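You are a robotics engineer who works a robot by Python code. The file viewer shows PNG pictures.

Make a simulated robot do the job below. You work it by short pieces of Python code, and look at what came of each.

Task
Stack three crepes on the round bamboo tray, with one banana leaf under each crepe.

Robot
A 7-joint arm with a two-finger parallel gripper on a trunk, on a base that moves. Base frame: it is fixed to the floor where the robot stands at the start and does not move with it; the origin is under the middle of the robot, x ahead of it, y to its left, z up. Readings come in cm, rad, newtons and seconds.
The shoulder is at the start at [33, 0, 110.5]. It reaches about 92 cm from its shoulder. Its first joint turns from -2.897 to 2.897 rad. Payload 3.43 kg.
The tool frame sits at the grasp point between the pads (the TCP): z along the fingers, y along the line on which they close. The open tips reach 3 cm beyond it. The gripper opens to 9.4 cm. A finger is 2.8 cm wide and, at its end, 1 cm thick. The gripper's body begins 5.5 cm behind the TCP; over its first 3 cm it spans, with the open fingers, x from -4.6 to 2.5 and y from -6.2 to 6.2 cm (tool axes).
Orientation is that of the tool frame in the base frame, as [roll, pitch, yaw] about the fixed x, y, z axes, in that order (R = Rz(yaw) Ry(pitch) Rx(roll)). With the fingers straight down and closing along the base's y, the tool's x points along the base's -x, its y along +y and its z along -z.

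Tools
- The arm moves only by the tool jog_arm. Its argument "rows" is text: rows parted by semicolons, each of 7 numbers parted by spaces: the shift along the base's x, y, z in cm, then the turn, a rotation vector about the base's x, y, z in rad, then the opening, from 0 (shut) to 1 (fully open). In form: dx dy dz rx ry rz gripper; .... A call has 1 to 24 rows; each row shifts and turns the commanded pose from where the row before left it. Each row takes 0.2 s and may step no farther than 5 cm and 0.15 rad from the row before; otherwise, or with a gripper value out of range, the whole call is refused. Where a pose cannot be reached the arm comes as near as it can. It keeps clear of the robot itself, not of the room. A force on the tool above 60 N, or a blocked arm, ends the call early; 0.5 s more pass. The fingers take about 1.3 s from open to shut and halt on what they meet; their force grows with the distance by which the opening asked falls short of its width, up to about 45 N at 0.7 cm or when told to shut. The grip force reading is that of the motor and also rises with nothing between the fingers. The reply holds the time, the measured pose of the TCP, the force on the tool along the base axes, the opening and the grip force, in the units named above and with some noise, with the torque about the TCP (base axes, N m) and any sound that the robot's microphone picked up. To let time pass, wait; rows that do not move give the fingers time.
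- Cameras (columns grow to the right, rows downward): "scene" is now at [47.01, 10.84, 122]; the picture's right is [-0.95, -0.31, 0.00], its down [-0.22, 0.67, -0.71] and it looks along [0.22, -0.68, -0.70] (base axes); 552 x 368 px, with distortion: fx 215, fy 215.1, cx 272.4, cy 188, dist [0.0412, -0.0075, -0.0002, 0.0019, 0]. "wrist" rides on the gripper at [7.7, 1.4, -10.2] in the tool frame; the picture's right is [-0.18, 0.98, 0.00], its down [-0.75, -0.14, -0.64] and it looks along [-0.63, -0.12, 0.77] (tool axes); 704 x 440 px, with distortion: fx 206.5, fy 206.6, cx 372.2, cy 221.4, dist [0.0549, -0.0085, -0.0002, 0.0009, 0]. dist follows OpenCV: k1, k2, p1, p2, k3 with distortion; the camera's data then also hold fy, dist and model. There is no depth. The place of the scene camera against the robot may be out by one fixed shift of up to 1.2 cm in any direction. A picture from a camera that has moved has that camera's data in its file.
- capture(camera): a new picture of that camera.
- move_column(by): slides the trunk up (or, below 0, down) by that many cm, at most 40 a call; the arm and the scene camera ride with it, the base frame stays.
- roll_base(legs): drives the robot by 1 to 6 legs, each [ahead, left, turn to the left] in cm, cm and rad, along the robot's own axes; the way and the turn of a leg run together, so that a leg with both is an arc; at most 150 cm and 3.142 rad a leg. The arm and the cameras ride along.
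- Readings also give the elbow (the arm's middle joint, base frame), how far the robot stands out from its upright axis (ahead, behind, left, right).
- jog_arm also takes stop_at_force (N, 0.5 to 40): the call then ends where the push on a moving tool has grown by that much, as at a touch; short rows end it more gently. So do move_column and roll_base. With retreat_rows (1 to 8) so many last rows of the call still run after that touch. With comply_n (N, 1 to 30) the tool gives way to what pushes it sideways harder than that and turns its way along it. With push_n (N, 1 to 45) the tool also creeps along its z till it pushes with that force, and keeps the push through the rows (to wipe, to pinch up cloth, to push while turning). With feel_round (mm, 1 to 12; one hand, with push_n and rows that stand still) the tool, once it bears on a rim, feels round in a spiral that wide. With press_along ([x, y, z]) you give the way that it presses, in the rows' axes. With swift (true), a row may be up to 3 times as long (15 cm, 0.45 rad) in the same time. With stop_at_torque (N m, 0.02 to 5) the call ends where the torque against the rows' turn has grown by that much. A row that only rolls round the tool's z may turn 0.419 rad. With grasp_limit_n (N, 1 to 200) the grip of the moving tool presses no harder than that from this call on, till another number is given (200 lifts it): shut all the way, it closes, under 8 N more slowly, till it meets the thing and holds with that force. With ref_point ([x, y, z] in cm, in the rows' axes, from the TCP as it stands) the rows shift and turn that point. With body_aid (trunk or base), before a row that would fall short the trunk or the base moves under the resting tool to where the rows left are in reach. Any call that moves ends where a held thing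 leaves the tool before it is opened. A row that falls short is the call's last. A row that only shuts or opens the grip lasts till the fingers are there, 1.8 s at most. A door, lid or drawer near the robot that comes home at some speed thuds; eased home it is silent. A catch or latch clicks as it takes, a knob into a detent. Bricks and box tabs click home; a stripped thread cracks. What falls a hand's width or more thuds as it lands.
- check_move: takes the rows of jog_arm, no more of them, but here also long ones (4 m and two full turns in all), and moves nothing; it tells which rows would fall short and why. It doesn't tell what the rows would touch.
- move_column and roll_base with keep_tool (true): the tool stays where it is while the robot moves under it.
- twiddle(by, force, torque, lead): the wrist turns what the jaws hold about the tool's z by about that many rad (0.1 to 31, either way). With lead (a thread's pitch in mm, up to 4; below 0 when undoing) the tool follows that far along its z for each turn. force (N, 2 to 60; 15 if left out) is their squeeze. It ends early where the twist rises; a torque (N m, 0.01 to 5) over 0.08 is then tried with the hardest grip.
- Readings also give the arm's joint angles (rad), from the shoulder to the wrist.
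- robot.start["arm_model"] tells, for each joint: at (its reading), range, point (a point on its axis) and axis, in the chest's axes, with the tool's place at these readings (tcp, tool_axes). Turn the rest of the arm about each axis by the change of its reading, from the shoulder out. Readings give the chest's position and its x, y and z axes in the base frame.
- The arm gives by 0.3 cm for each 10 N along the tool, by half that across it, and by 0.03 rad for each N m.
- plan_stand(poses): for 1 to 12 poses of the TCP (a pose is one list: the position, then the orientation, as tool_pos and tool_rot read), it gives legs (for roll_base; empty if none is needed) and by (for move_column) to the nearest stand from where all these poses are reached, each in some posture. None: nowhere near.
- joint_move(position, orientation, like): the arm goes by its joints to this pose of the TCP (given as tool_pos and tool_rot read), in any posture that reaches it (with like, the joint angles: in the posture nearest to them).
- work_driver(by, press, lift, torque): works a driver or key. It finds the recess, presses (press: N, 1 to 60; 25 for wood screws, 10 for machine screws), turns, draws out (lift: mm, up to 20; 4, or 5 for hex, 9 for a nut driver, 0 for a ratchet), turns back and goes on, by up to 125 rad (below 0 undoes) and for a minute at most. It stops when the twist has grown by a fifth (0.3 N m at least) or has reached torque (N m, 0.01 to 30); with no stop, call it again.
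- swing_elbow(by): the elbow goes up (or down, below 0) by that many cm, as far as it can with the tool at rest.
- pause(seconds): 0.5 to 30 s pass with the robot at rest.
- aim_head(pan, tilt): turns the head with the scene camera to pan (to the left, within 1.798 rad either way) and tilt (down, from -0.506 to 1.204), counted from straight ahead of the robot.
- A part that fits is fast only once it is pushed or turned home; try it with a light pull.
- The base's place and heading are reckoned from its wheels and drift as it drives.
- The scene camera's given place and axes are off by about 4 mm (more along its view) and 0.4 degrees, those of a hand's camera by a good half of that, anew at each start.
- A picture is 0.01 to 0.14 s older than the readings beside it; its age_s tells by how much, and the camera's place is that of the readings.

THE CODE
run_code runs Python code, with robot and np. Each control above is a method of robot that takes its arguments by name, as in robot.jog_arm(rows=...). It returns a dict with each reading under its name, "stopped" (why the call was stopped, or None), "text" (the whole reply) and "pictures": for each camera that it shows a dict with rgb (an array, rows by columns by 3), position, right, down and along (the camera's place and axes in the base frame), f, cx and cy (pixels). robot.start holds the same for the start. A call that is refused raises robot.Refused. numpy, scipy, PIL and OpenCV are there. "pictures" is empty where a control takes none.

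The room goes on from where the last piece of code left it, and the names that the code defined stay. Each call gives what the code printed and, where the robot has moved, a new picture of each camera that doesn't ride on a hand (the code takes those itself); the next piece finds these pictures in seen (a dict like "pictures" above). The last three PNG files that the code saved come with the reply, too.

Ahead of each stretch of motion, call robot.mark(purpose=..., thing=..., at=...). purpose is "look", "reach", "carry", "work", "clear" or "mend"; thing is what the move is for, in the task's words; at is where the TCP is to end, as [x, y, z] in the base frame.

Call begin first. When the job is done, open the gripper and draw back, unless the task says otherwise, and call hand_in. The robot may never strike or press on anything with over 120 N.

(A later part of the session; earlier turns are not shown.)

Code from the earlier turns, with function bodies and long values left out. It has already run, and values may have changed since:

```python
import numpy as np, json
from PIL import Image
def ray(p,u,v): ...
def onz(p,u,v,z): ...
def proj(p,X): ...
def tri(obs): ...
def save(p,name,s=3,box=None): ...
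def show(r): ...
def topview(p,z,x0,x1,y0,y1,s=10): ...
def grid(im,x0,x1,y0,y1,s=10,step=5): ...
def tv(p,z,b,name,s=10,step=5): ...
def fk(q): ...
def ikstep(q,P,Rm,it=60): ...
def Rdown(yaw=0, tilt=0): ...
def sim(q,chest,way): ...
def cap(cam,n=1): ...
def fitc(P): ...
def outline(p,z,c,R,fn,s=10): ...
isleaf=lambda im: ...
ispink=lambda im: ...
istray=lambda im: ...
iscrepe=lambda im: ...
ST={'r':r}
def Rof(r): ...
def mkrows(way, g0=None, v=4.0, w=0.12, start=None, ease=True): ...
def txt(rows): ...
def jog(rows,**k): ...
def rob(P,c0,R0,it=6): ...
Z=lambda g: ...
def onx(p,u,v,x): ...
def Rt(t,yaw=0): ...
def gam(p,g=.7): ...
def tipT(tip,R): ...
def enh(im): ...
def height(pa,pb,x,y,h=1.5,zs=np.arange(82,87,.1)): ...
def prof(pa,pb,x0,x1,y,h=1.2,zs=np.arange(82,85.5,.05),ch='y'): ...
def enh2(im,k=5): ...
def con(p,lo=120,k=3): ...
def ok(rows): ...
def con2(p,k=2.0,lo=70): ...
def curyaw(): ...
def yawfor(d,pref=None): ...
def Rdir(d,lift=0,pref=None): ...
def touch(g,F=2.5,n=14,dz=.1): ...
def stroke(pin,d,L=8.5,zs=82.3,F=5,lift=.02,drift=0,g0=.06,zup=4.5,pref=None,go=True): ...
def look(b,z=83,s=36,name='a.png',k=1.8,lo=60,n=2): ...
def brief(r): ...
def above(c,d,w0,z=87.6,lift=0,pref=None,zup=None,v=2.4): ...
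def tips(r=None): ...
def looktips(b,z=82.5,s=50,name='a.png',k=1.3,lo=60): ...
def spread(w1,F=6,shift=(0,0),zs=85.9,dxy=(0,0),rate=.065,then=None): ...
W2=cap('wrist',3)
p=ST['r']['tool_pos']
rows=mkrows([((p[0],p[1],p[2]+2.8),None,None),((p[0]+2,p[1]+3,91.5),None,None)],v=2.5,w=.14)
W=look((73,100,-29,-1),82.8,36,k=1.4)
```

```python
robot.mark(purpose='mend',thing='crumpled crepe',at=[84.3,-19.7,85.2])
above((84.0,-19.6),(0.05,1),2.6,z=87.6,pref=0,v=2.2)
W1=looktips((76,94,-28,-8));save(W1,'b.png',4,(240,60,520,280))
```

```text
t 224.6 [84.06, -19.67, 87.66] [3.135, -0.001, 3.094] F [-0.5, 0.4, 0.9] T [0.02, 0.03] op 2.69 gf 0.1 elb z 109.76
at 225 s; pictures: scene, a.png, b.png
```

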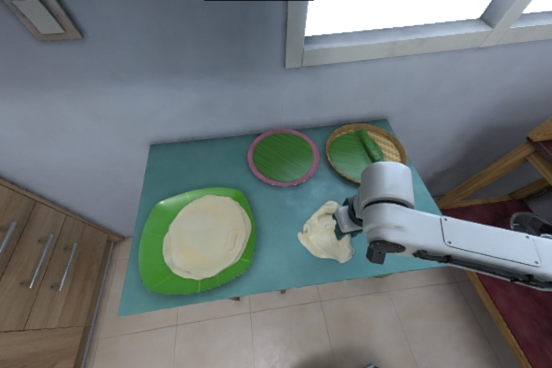

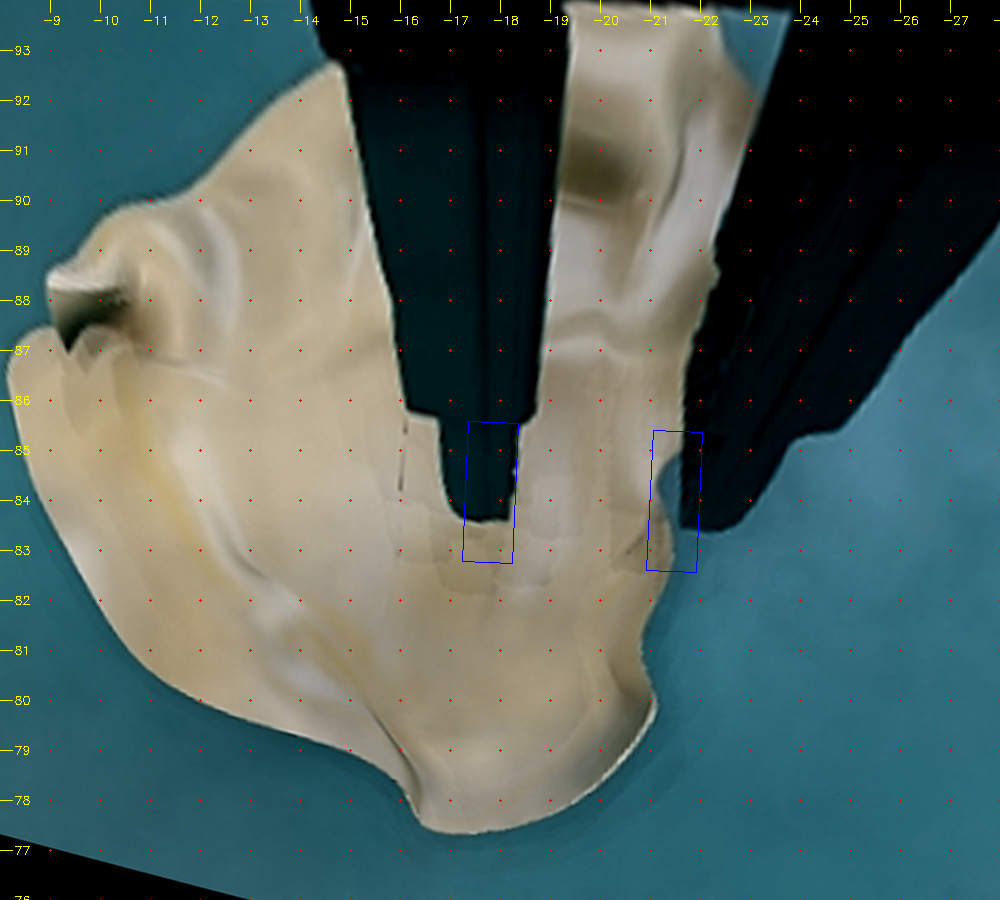

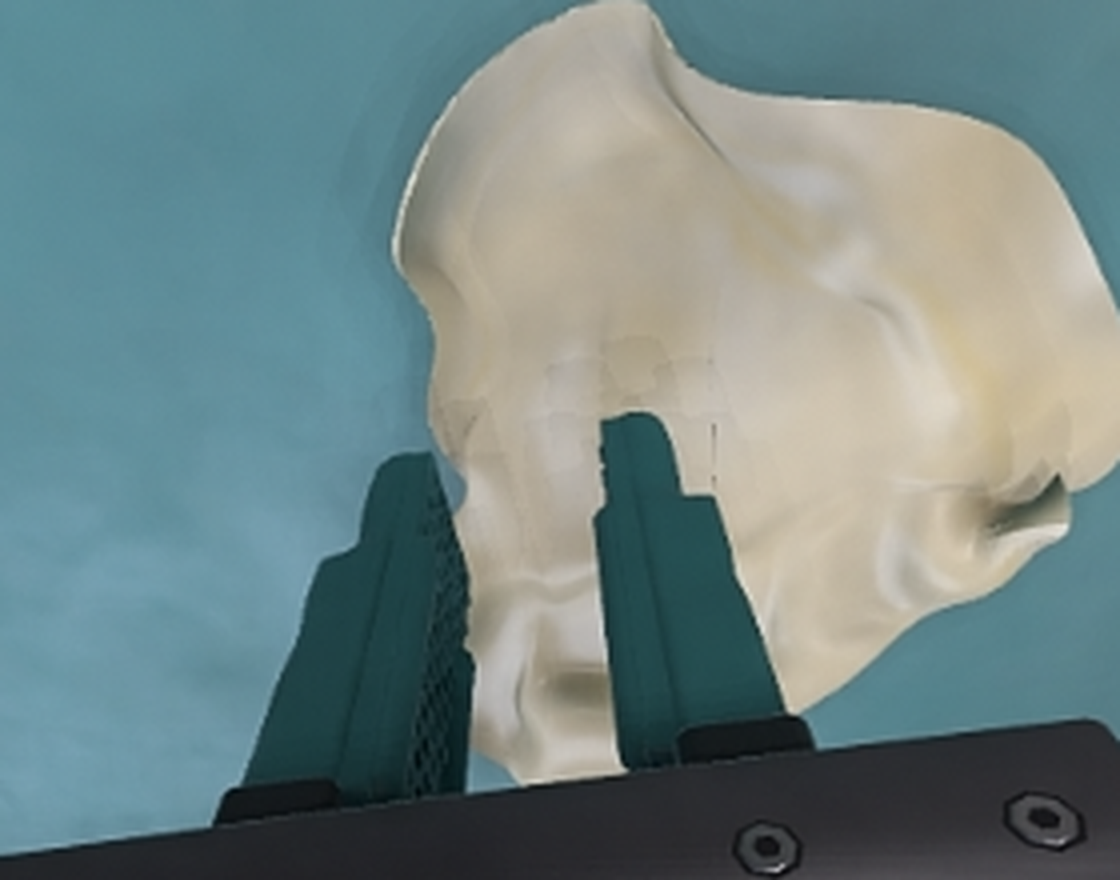

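```python
def pinch(zs,F=3,dxy=(0,0),g1=0,lim=5,shift=(0,0)):
    g0=ST['g'];p=np.array(ST['r']['tool_pos'])
    if p[2]>zs+.2: jog(mkrows([((p[0]+dxy[0],p[1]+dxy[1],zs),None,None)],v=1.2))
    touch(g0)
    n=max(2,int(np.ceil(abs(g1-g0)/.06)));sh=np.r_[shift,0]/n
    rows=[Z(g0)]*2+[np.r_[sh*(i>0),0,0,0,max(g0+(g1-g0)*(i+1)/n,g1)] for i in range(n+1)]+[Z(g1)]
    return jog(rows,push_n=F,grasp_limit_n=lim)
robot.mark(purpose='mend',thing='crumpled crepe',at=[83.5,-27,89])
pinch(85.8,F=4,dxy=(0,.55))
W1=cap('wrist',3);save(W1,'a.png',3,(220,60,560,300))
p=ST['r']['tool_pos']
rows=mkrows([((p[0],p[1]-.5,p[2]+1.5),None,0),((p[0]-.3,p[1]-7.5,p[2]+3.6),None,0)],v=1.6)
if ok(rows): jog(rows)
W2=cap('wrist',3);save(W2,'b.png',3,(260,40,620,300))
```

```text
t 225.5 [84.2, -19.12, 85.86] [3.135, -0.001, 3.094] F [0.1, 0.4, -0.8] T [-0.01, 0.01] op 2.69 gf 0.0 elb z 108.99 
t 227.5 [84.07, -19.07, 85.34] [3.135, -0.001, 3.094] F [-0.4, 0.0, 1.5] T [-0.03, 0.03] op 2.69 gf 0.0 elb z 108.51 STOP stopped in row 8: the force on the tool changed by
t 231.6 [84.11, -19.12, 85.31] [-3.141, 0.003, 3.088] F [0.6, -0.4, 2.7] T [0.0, -0.02] op 0.0 gf 16.0 elb z 108.95 
   > mean force: [-0.05, -0.41, 3.82]
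t 233.4 [83.86, -26.71, 88.65] [3.14, -0.002, 3.087] F [0.4, -0.9, 0.0] T [-0.01, 0.02] op 0.0 gf 16.3 elb z 112.92
at 233 s; pictures: scene, a.png, b.png
```

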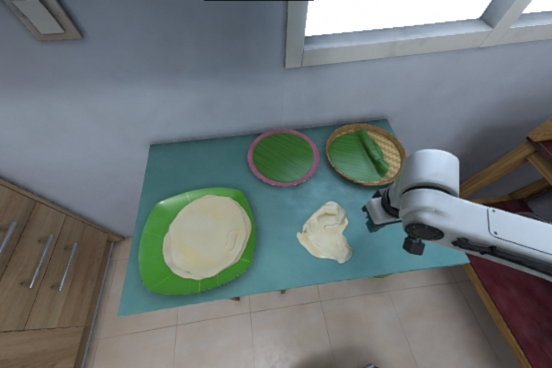

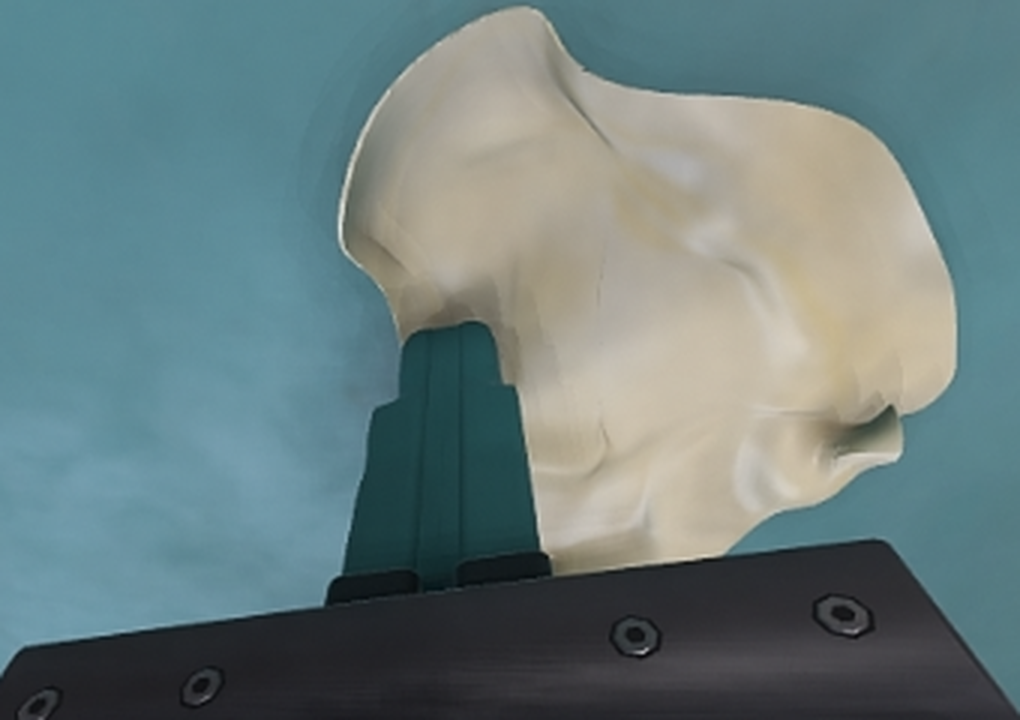

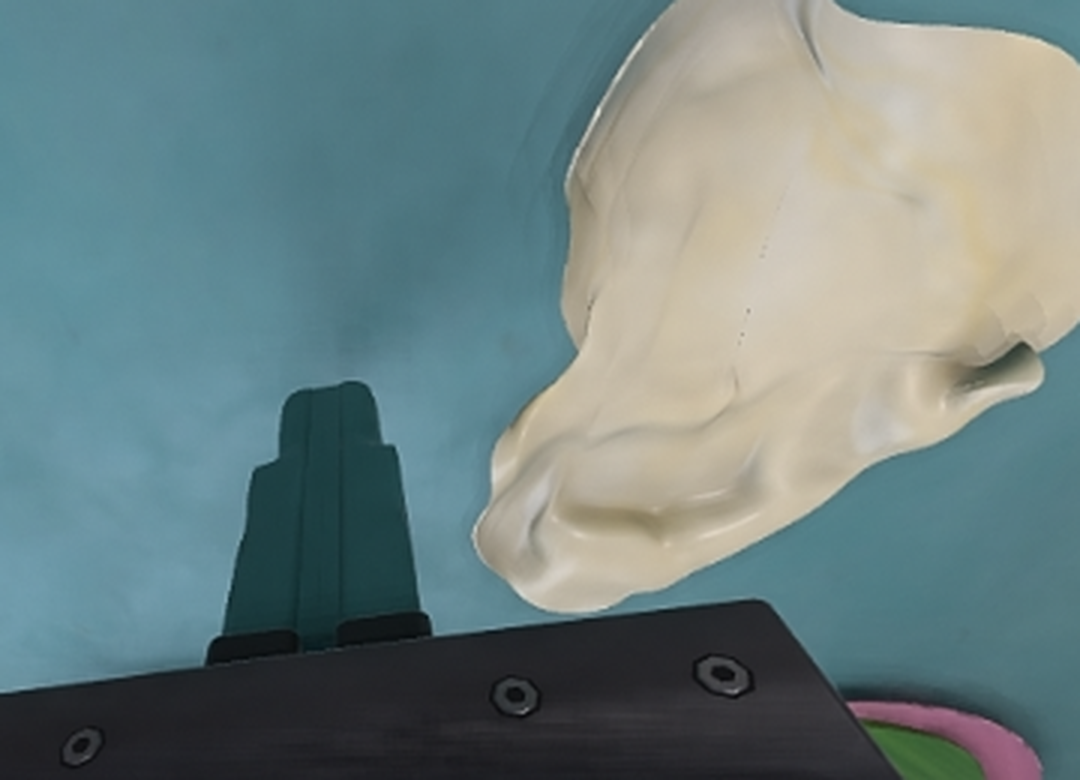

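```python
W3=cap('wrist',4);S=cap('scene',4)
print(W3['position'],W1['position'],W['position'])
b=(75,97,-26,-5)
A=grid(topview(con2(W3,1.4,60),82.3,*b,30),*b,30,1);B=grid(topview(con2(W,1.4,60),82.3,*b,30),*b,30,1)
Image.fromarray(np.hstack([A,B])).save('a.png')
save(con2(W3,1.5,60),'b.png',5,(400,0,660,260))
save(con2(S,1.5,60),'c.png',12,(285,190,365,275))
```

```text
[ 76.09 -24.75  98.95] [ 76.49 -17.31  95.54] [ 84.18 -21.95 101.38]
at 233 s; pictures: a.png, b.png, c.png
```

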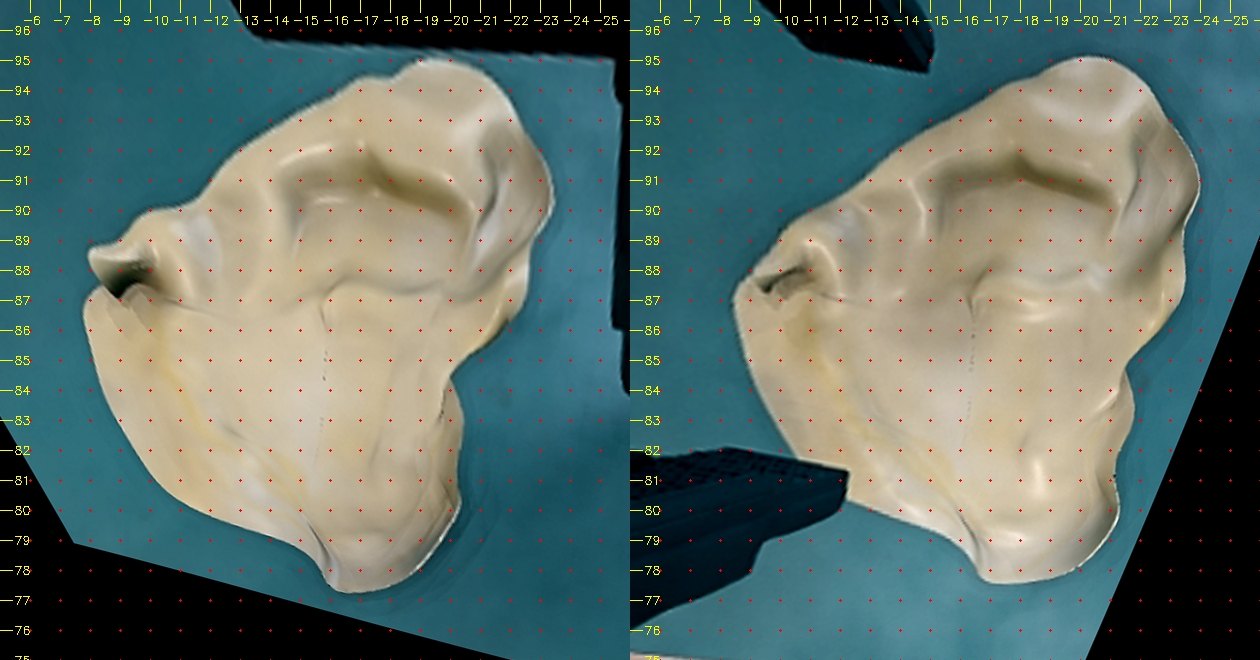

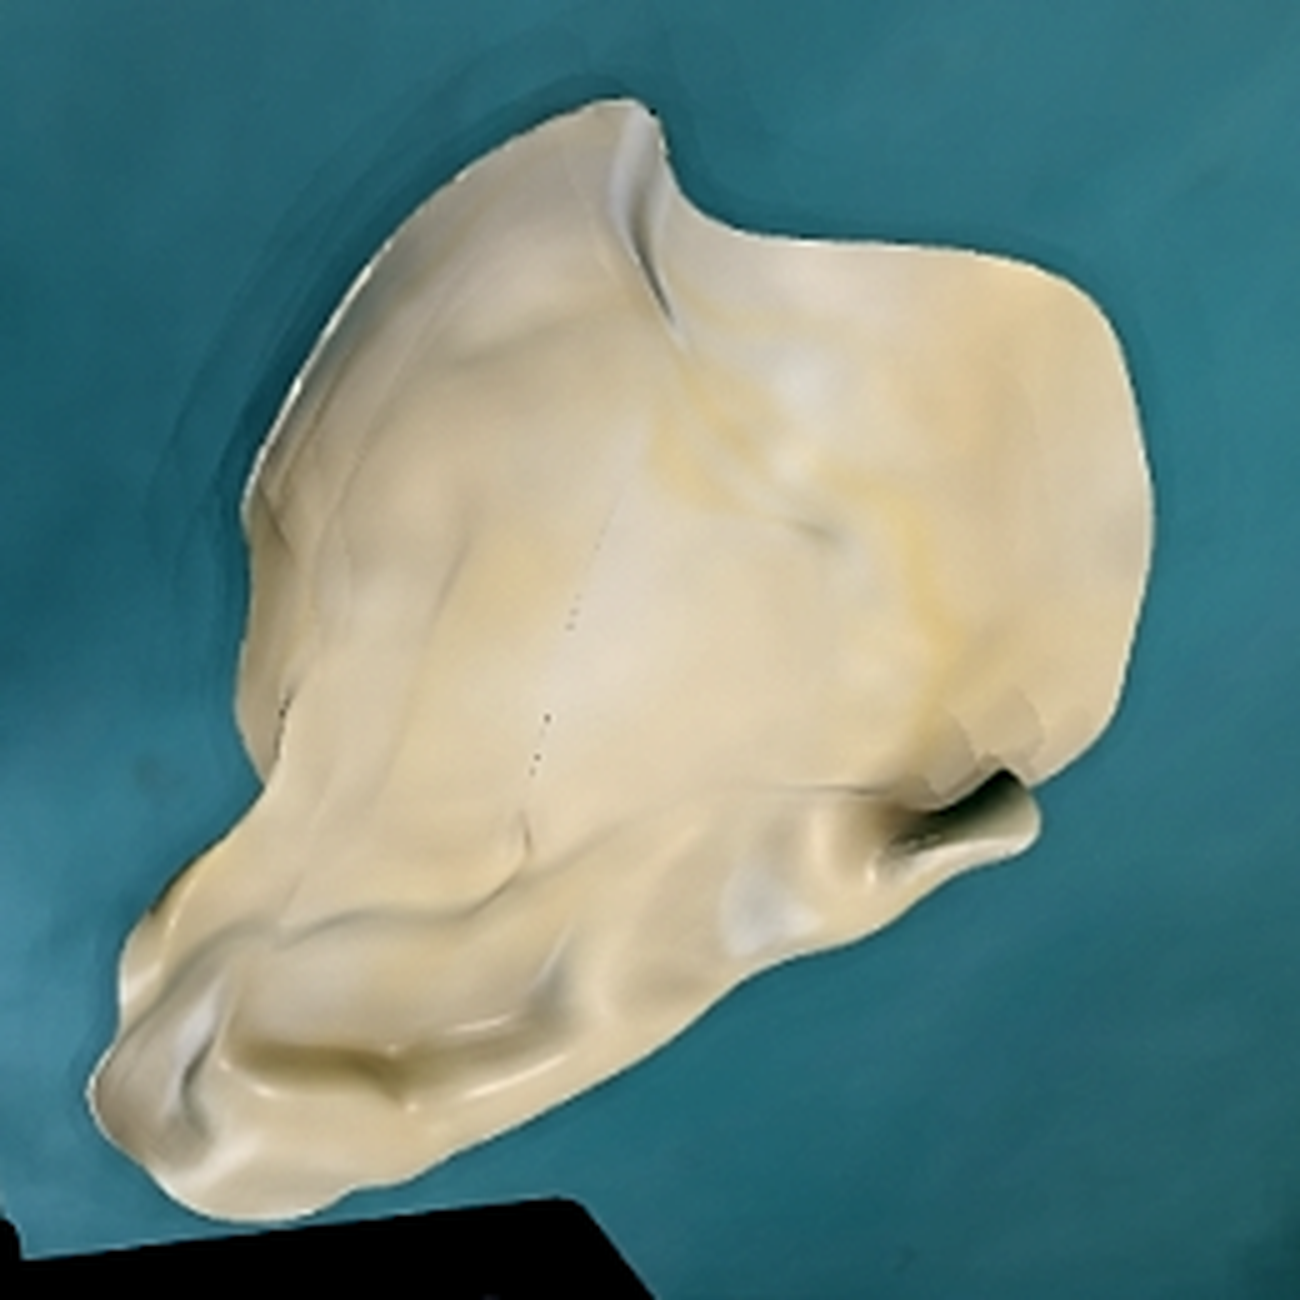

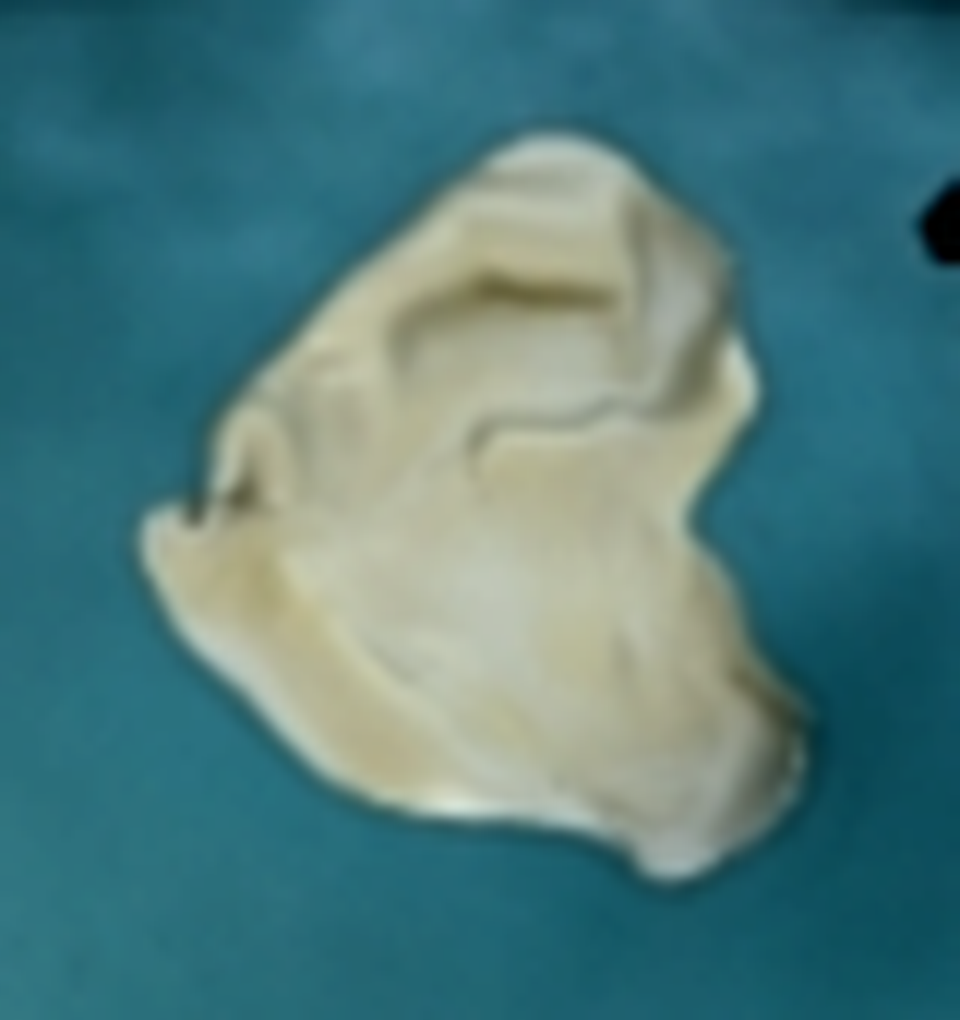

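```python
robot.mark(purpose='mend',thing='crumpled crepe',at=[85.6,-11.8,85.2])
above((85.55,-11.9),(-.35,.94),5.0,z=85.9,pref=0,zup=88.8,v=3)
pinch(85.8,F=4)
W1=cap('wrist',3);save(W1,'a.png',3,(200,40,560,300))
```

```text
t 235.2 [85.55, -11.84, 85.98] [3.138, -0.001, -2.777] F [0.5, -0.3, 0.2] T [-0.01, 0.0] op 4.98 gf 0.0 elb z 109.26 
t 237.9 [85.56, -11.93, 85.21] [3.139, 0.001, -2.78] F [0.2, 0.0, 1.9] T [-0.02, 0.01] op 4.98 gf 0.1 elb z 108.82 STOP stopped in row 11: the force on the tool changed b
t 244.0 [85.58, -11.89, 85.2] [-3.14, 0.004, -2.785] F [-1.2, 1.2, 4.5] T [-0.03, 0.0] op 0.34 gf 6.3 elb z 108.81 
   > mean force: [-0.15, -0.12, 3.78]
at 244 s; pictures: scene, a.png
```

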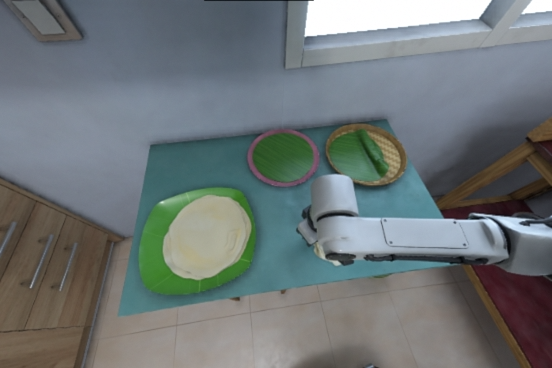

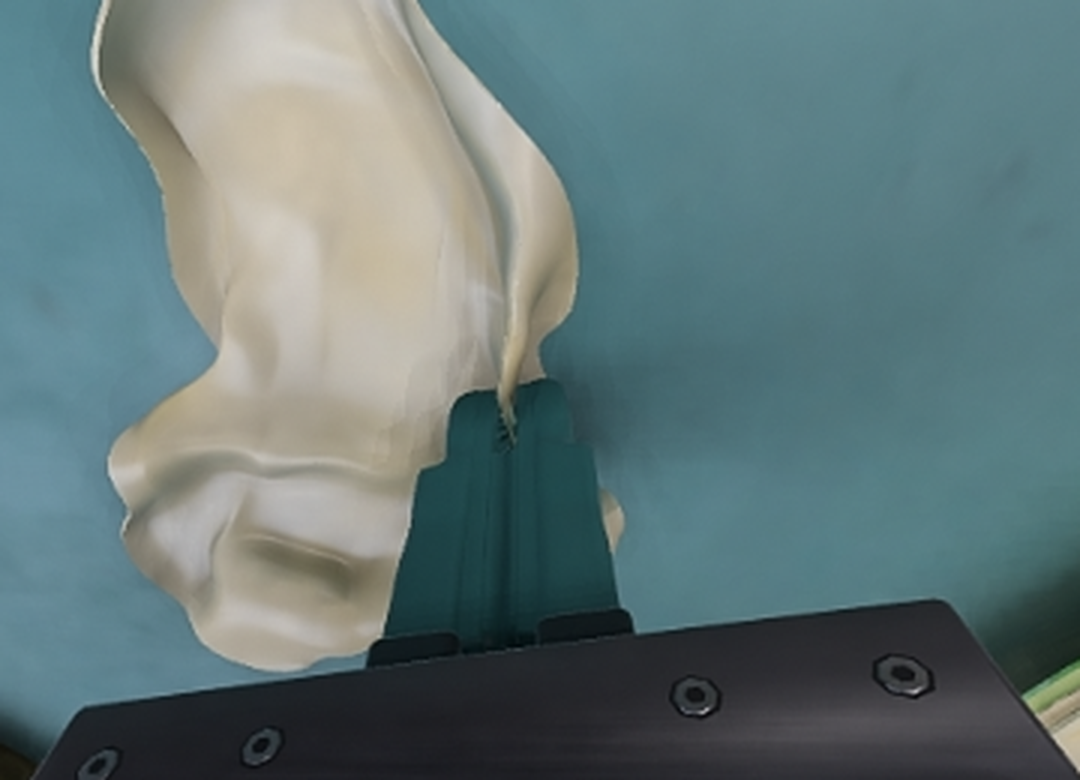

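```python
robot.mark(purpose='mend',thing='crumpled crepe',at=[85.5,-18,93.5])
p=ST['r']['tool_pos']
rows=mkrows([((p[0],p[1]-.3,p[2]+2),None,0),((p[0]+.3,p[1]-2.5,p[2]+6),Rdown(.2),0),((p[0]+.3,p[1]-6.5,p[2]+8.5),Rdown(.05),0)],v=1.6)
if ok(rows): jog(rows)
W2=cap('wrist',3);save(W2,'a.png',4,(240,60,520,280))
S=cap('scene',4);save(con2(S,1.5,60),'b.png',9,(275,170,385,275))
```

```text
t 246.2 [85.8, -18.57, 93.41] [3.139, -0.003, -3.084] F [0.1, 0.5, 0.4] T [0.0, -0.05] op 0.34 gf 6.5 elb z 111.37
at 247 s; pictures: scene, a.png, b.png
```

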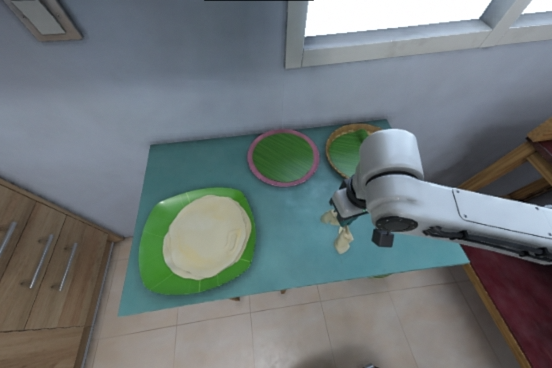

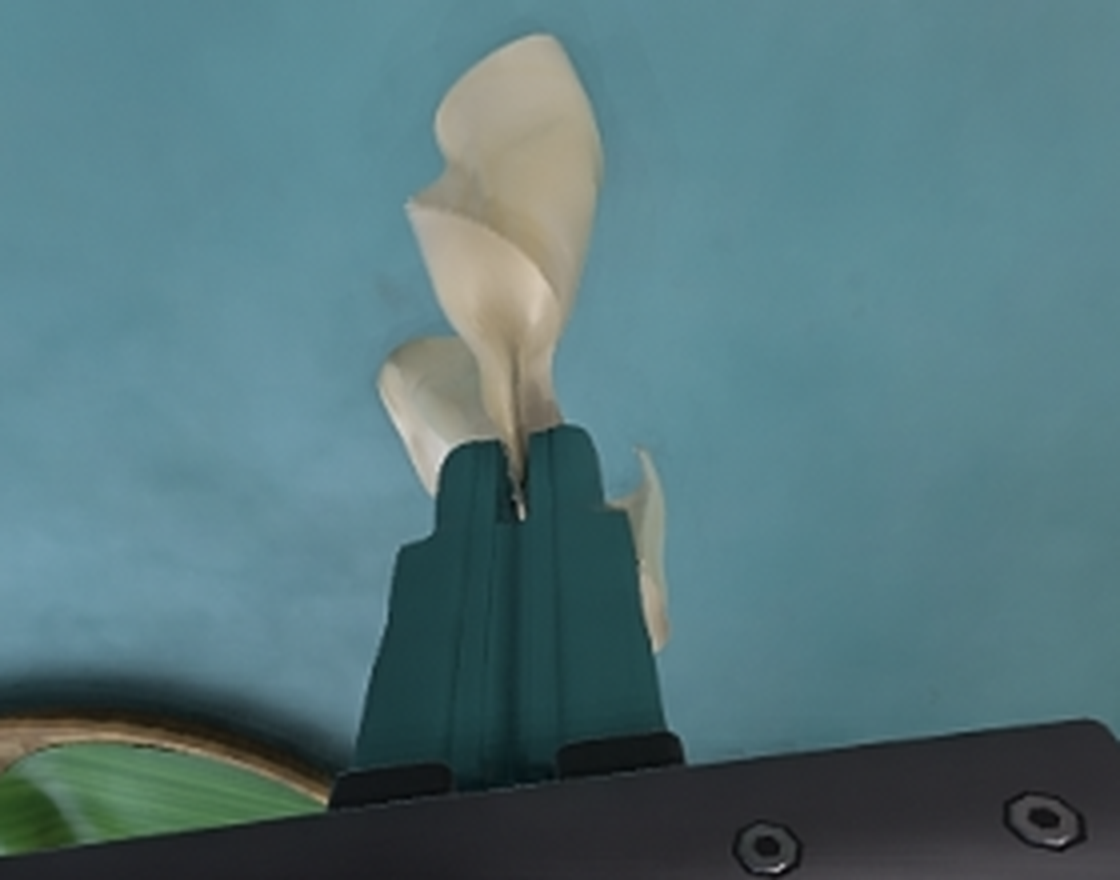

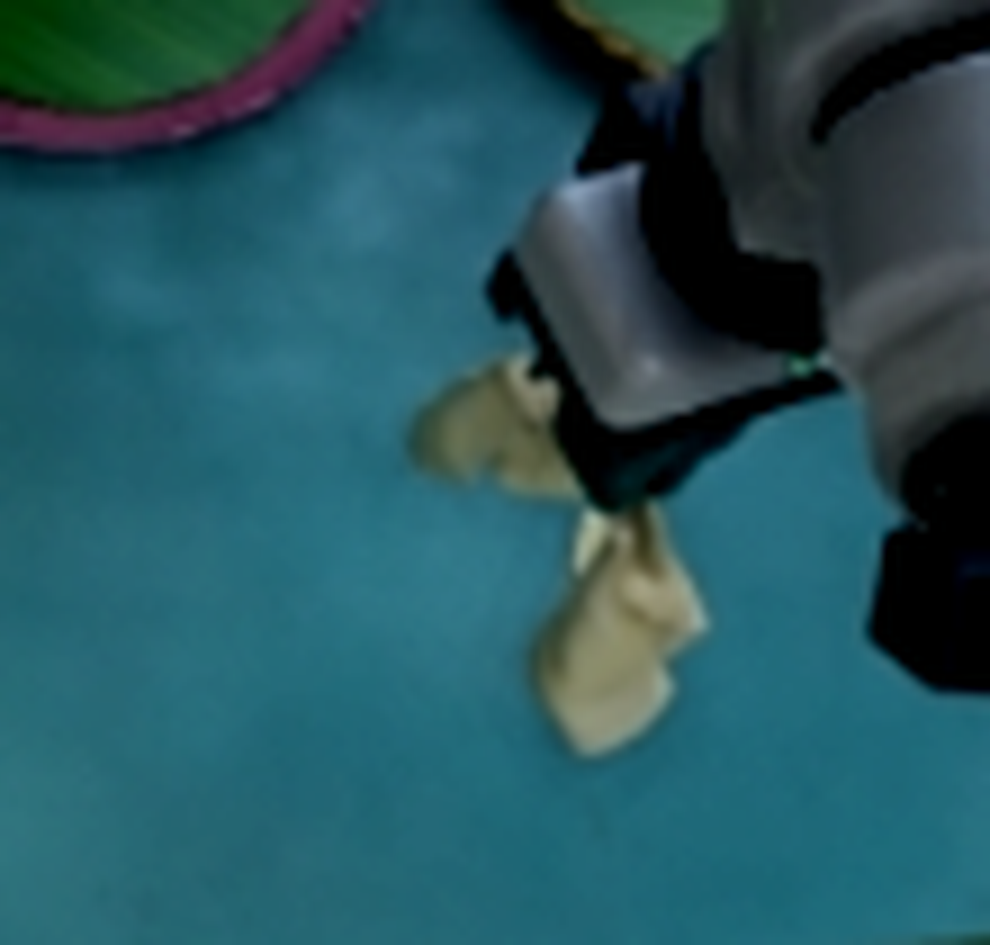

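```python
robot.mark(purpose='mend',thing='crumpled crepe',at=[85,-31,87])
way=[]
for tip,t in [((85.6,-22.5,89.7),.15),((85.3,-26,87.2),.35),((85,-29,84.6),.55),((84.8,-31,83.6),.6)]:
    R=Rt(t);way.append((tipT(tip,R),R,0))
rows=mkrows(way,v=1.8)
if ok(rows): jog(rows)
W2=cap('wrist',3);save(W2,'a.png',3,(240,20,600,300))
S=cap('scene',4);save(con2(S,1.5,60),'b.png',9,(305,165,415,270))
```

```text
t 249.7 [84.88, -32.65, 86.15] [2.545, -0.006, 3.135] F [-0.5, -0.4, 0.0] T [0.03, 0.0] op 0.34 gf 6.6 elb z 110.37
at 250 s; pictures: scene, a.png, b.png
```

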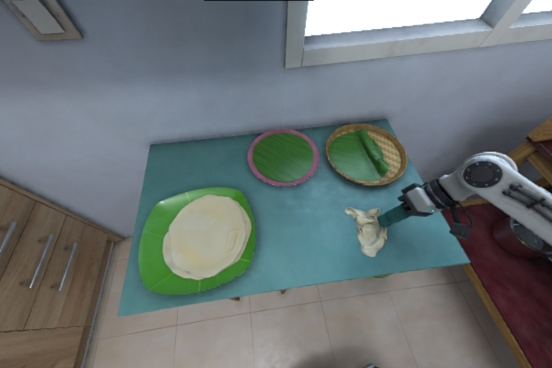

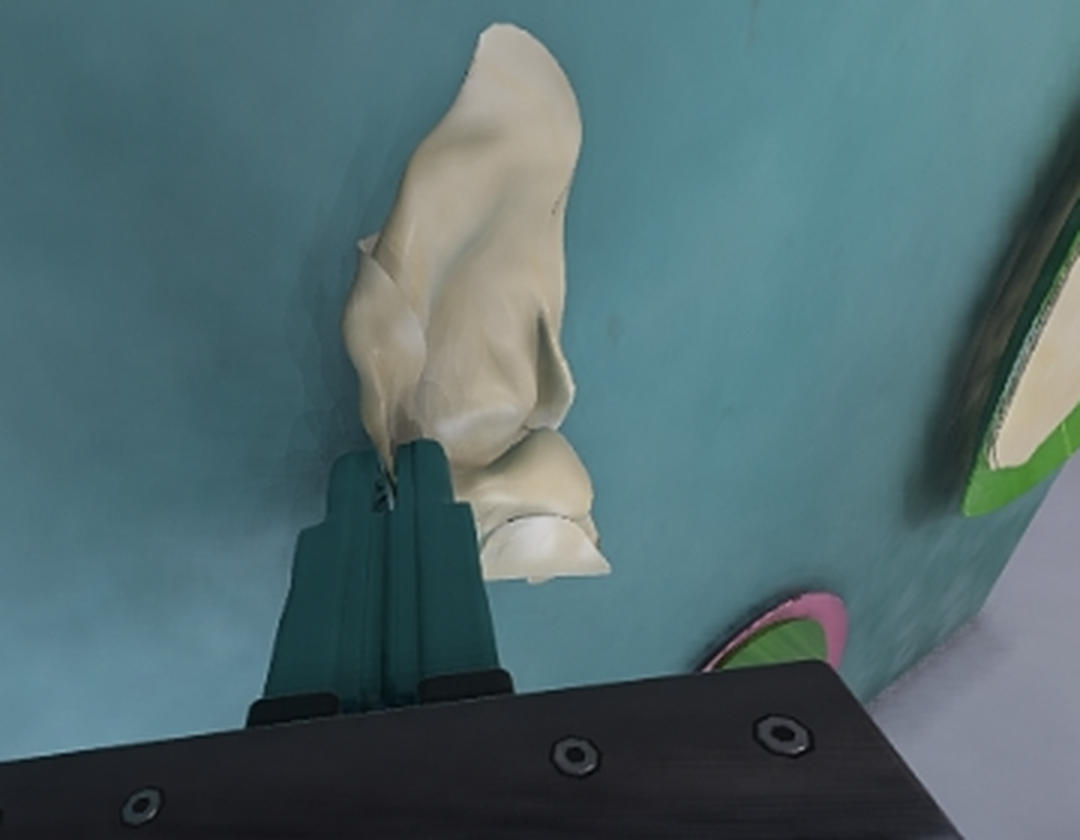

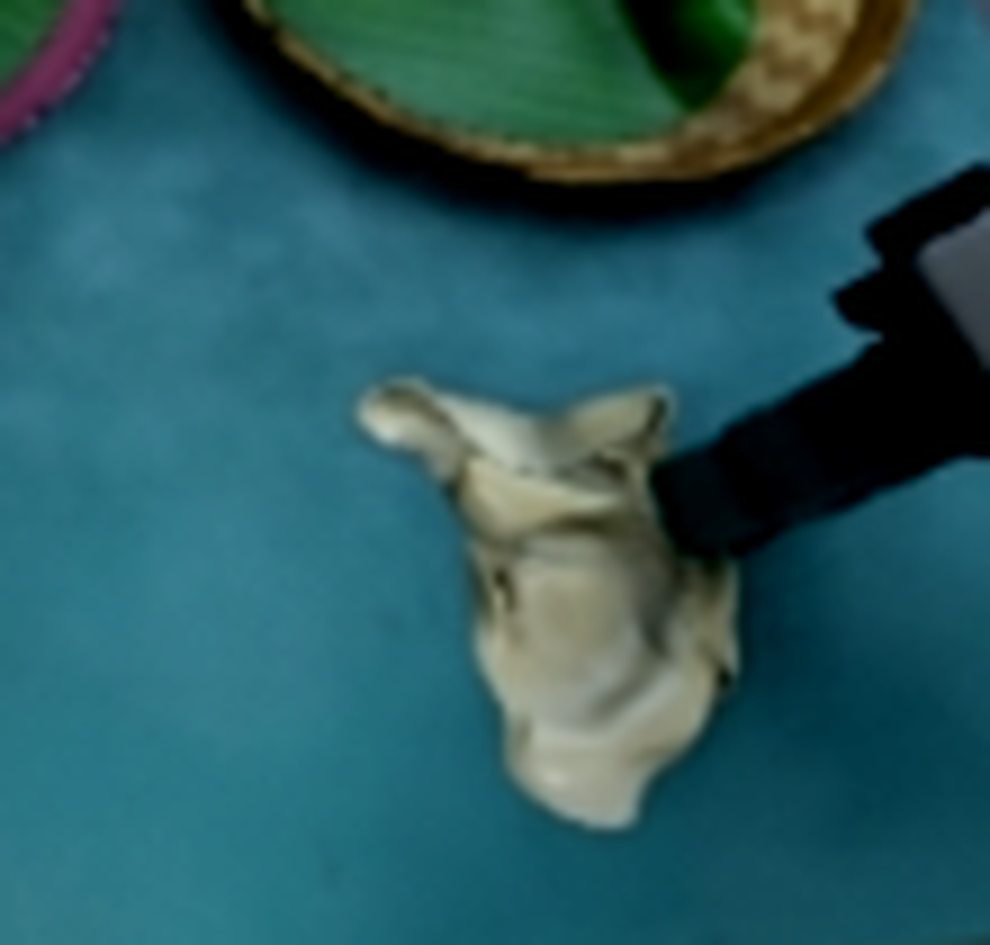

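```python
robot.mark(purpose='mend',thing='crumpled crepe',at=[86,-28,91.5])
R=Rt(.6)
rows=mkrows([(tipT((84.8,-31.5,83.0),R),R,0)],v=1)+[Z(.08),Z(.16),Z(.16)]
rows+=mkrows([(tipT((84.8,-33.2,85.6),R),R,.2),((85.5,-31.5,91),Rt(.15),.5),((86.5,-28.5,91.8),Rt(0),.6)],v=2.2,start=(tipT((84.8,-31.5,83.0),R),R),g0=.16)
if ok(rows): jog(rows,grasp_limit_n=200)
BD=(74,98,-40,-16)
W=look(BD,82.6,40,k=1.4);save(W,'b.png',4,(220,30,520,280))
```

```text
t 253.2 [86.49, -28.42, 91.72] [3.138, 0.005, -3.141] F [-0.7, -0.3, -0.4] T [0.01, -0.02] op 5.67 gf 0.1 elb z 113.84
at 253 s; pictures: scene, a.png, b.png
```

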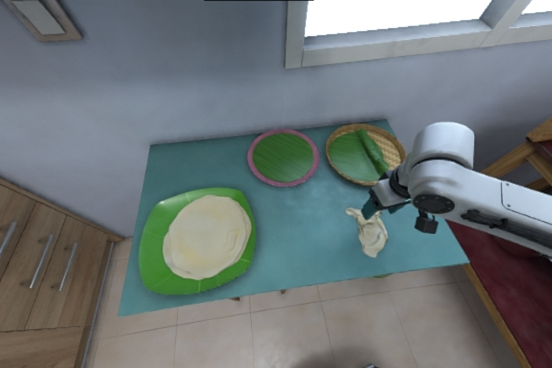

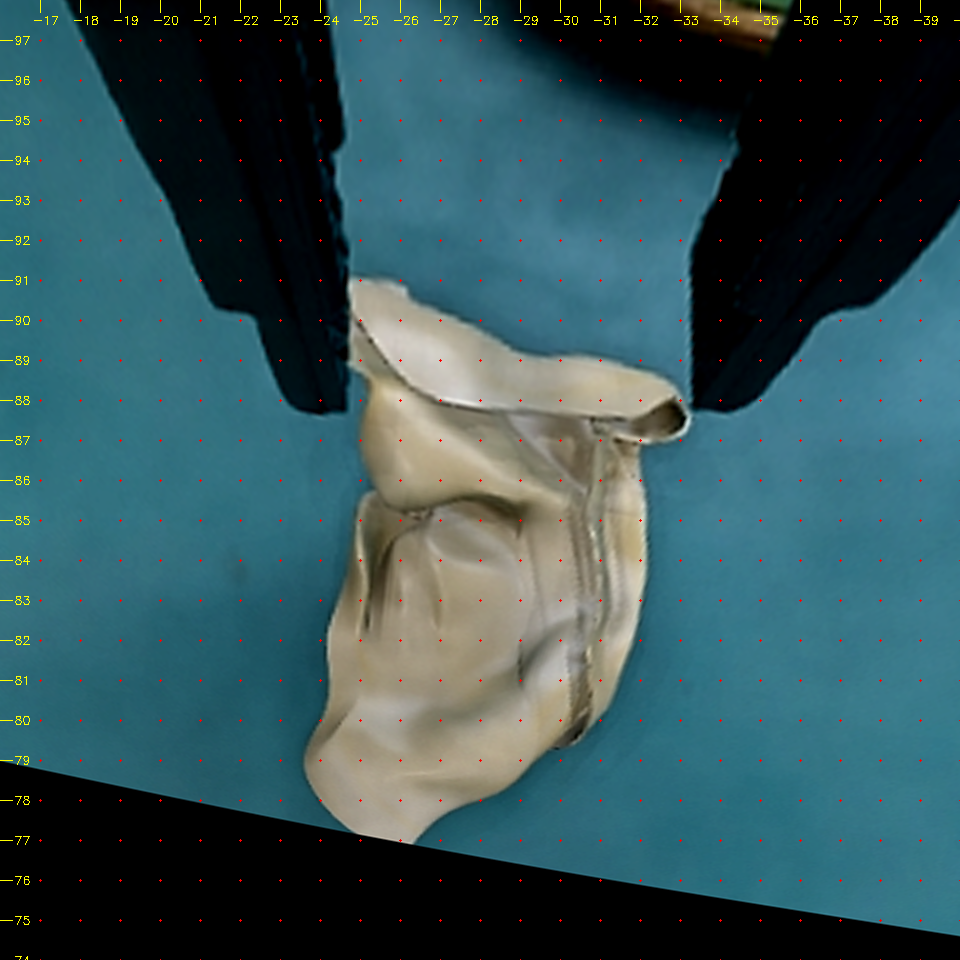

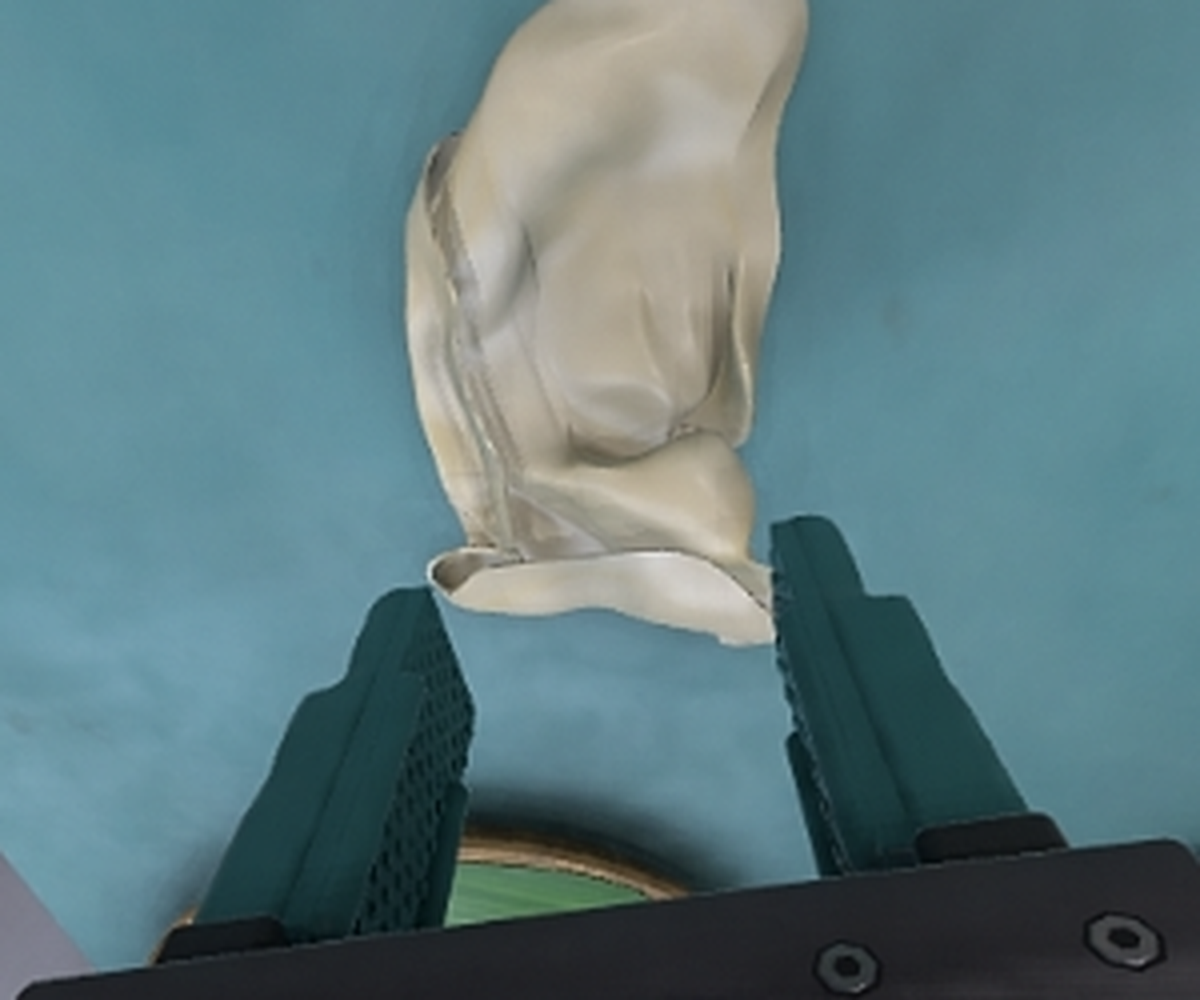

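```python
robot.mark(purpose='mend',thing='crumpled crepe',at=[82.8,-29,85.2])
above((82.9,-28.9),(0,1),0.7,z=86.9,pref=0,v=1.6)
W1=looktips((76,94,-38,-20));save(W1,'b.png',4,(240,40,520,260))
```

```text
t 254.7 [82.93, -28.74, 86.81] [-3.138, -0.005, -3.14] F [1.1, -0.4, -0.8] T [0.02, -0.03] op 0.66 gf 0.1 elb z 112.23
at 255 s; pictures: scene, a.png, b.png
```

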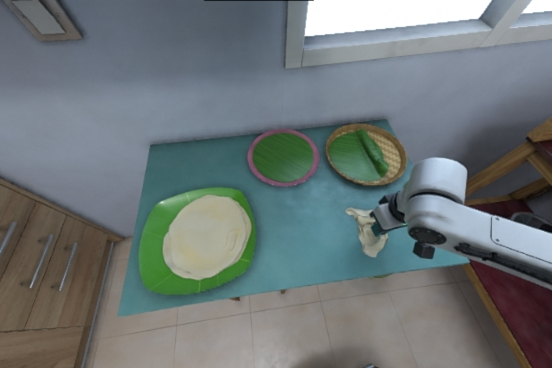

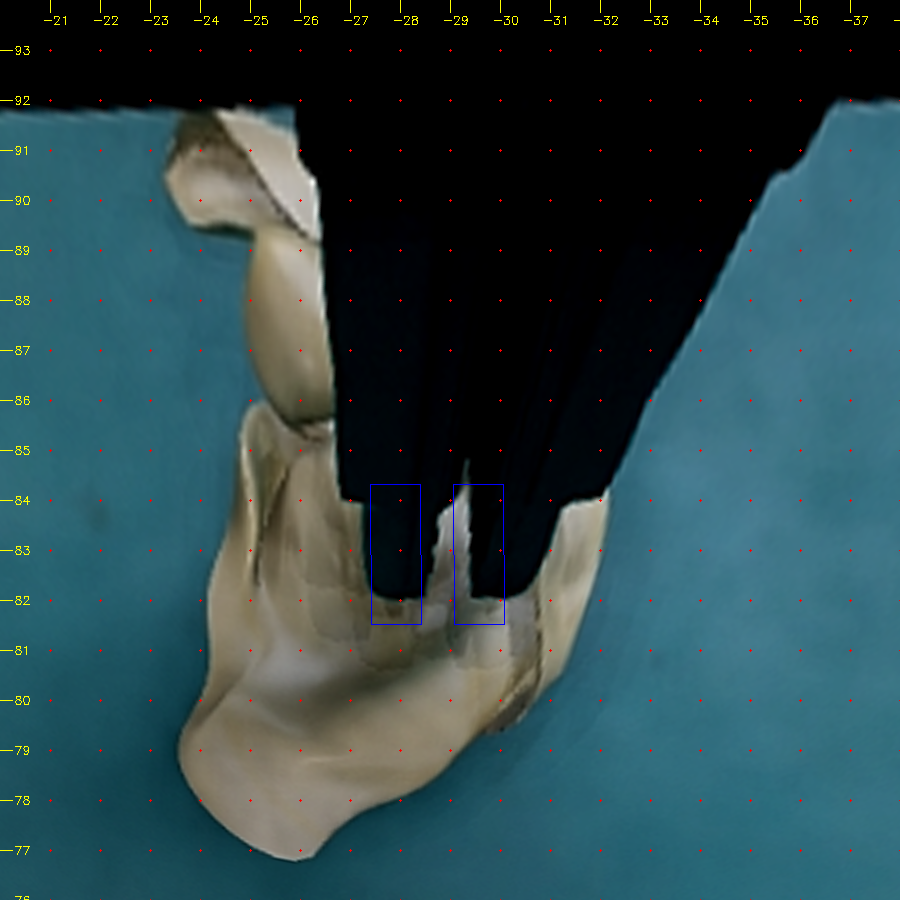

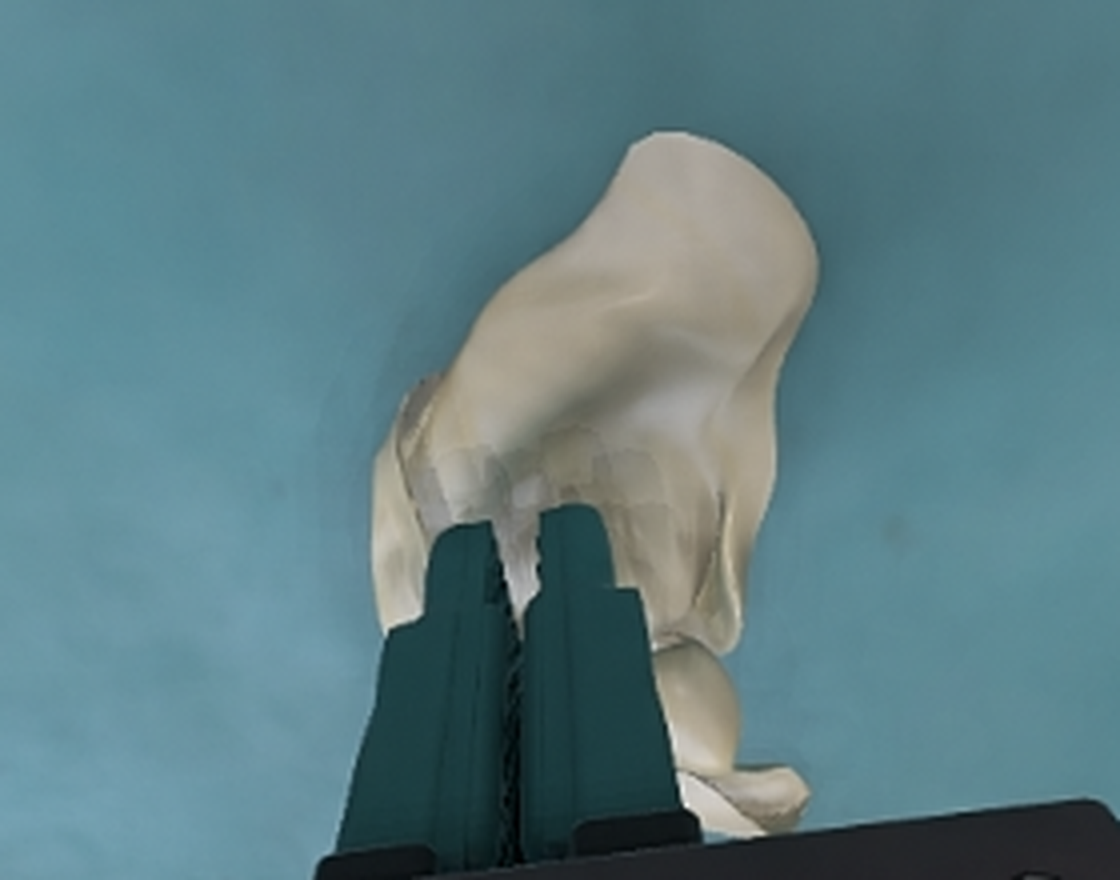

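```python
spread(9.2,F=7,dxy=(0,-.25),rate=.055)
W1=cap('wrist',3);save(W1,'c.png',3,(200,20,560,300))
p=ST['r']['tool_pos']
rows=mkrows([((p[0],p[1],p[2]+2.8),None,None),((p[0]+2.5,p[1],91.8),None,None)],v=2.5,w=.14)
if ok(rows): jog(rows)
W=look(BD,82.6,40,k=1.4);save(W,'b.png',4,(220,30,520,280))
```

```text
t 255.3 [82.88, -29.18, 85.97] [-3.138, -0.006, -3.14] F [0.3, 0.5, 0.3] T [0.02, 0.0] op 0.66 gf 0.2 elb z 112.31 
t 258.1 [82.84, -29.07, 85.12] [-3.138, -0.005, -3.14] F [-0.8, -0.4, 1.4] T [-0.01, 0.0] op 0.66 gf 0.1 elb z 112.08 STOP stopped in row 11: the force on the tool changed b
t 262.6 [82.84, -29.11, 85.11] [-3.141, -0.006, -3.138] F [-0.9, 0.1, 7.1] T [-0.02, -0.03] op 9.13 gf 0.1 elb z 112.08 
   > mean force: [-0.32, -0.45, 6.64]
t 263.9 [85.17, -29.13, 91.61] [3.14, -0.01, -3.139] F [0.8, 0.2, -0.2] T [-0.05, 0.0] op 9.18 gf 0.1 elb z 114.32
at 264 s; pictures: scene, c.png, a.png, b.png
```

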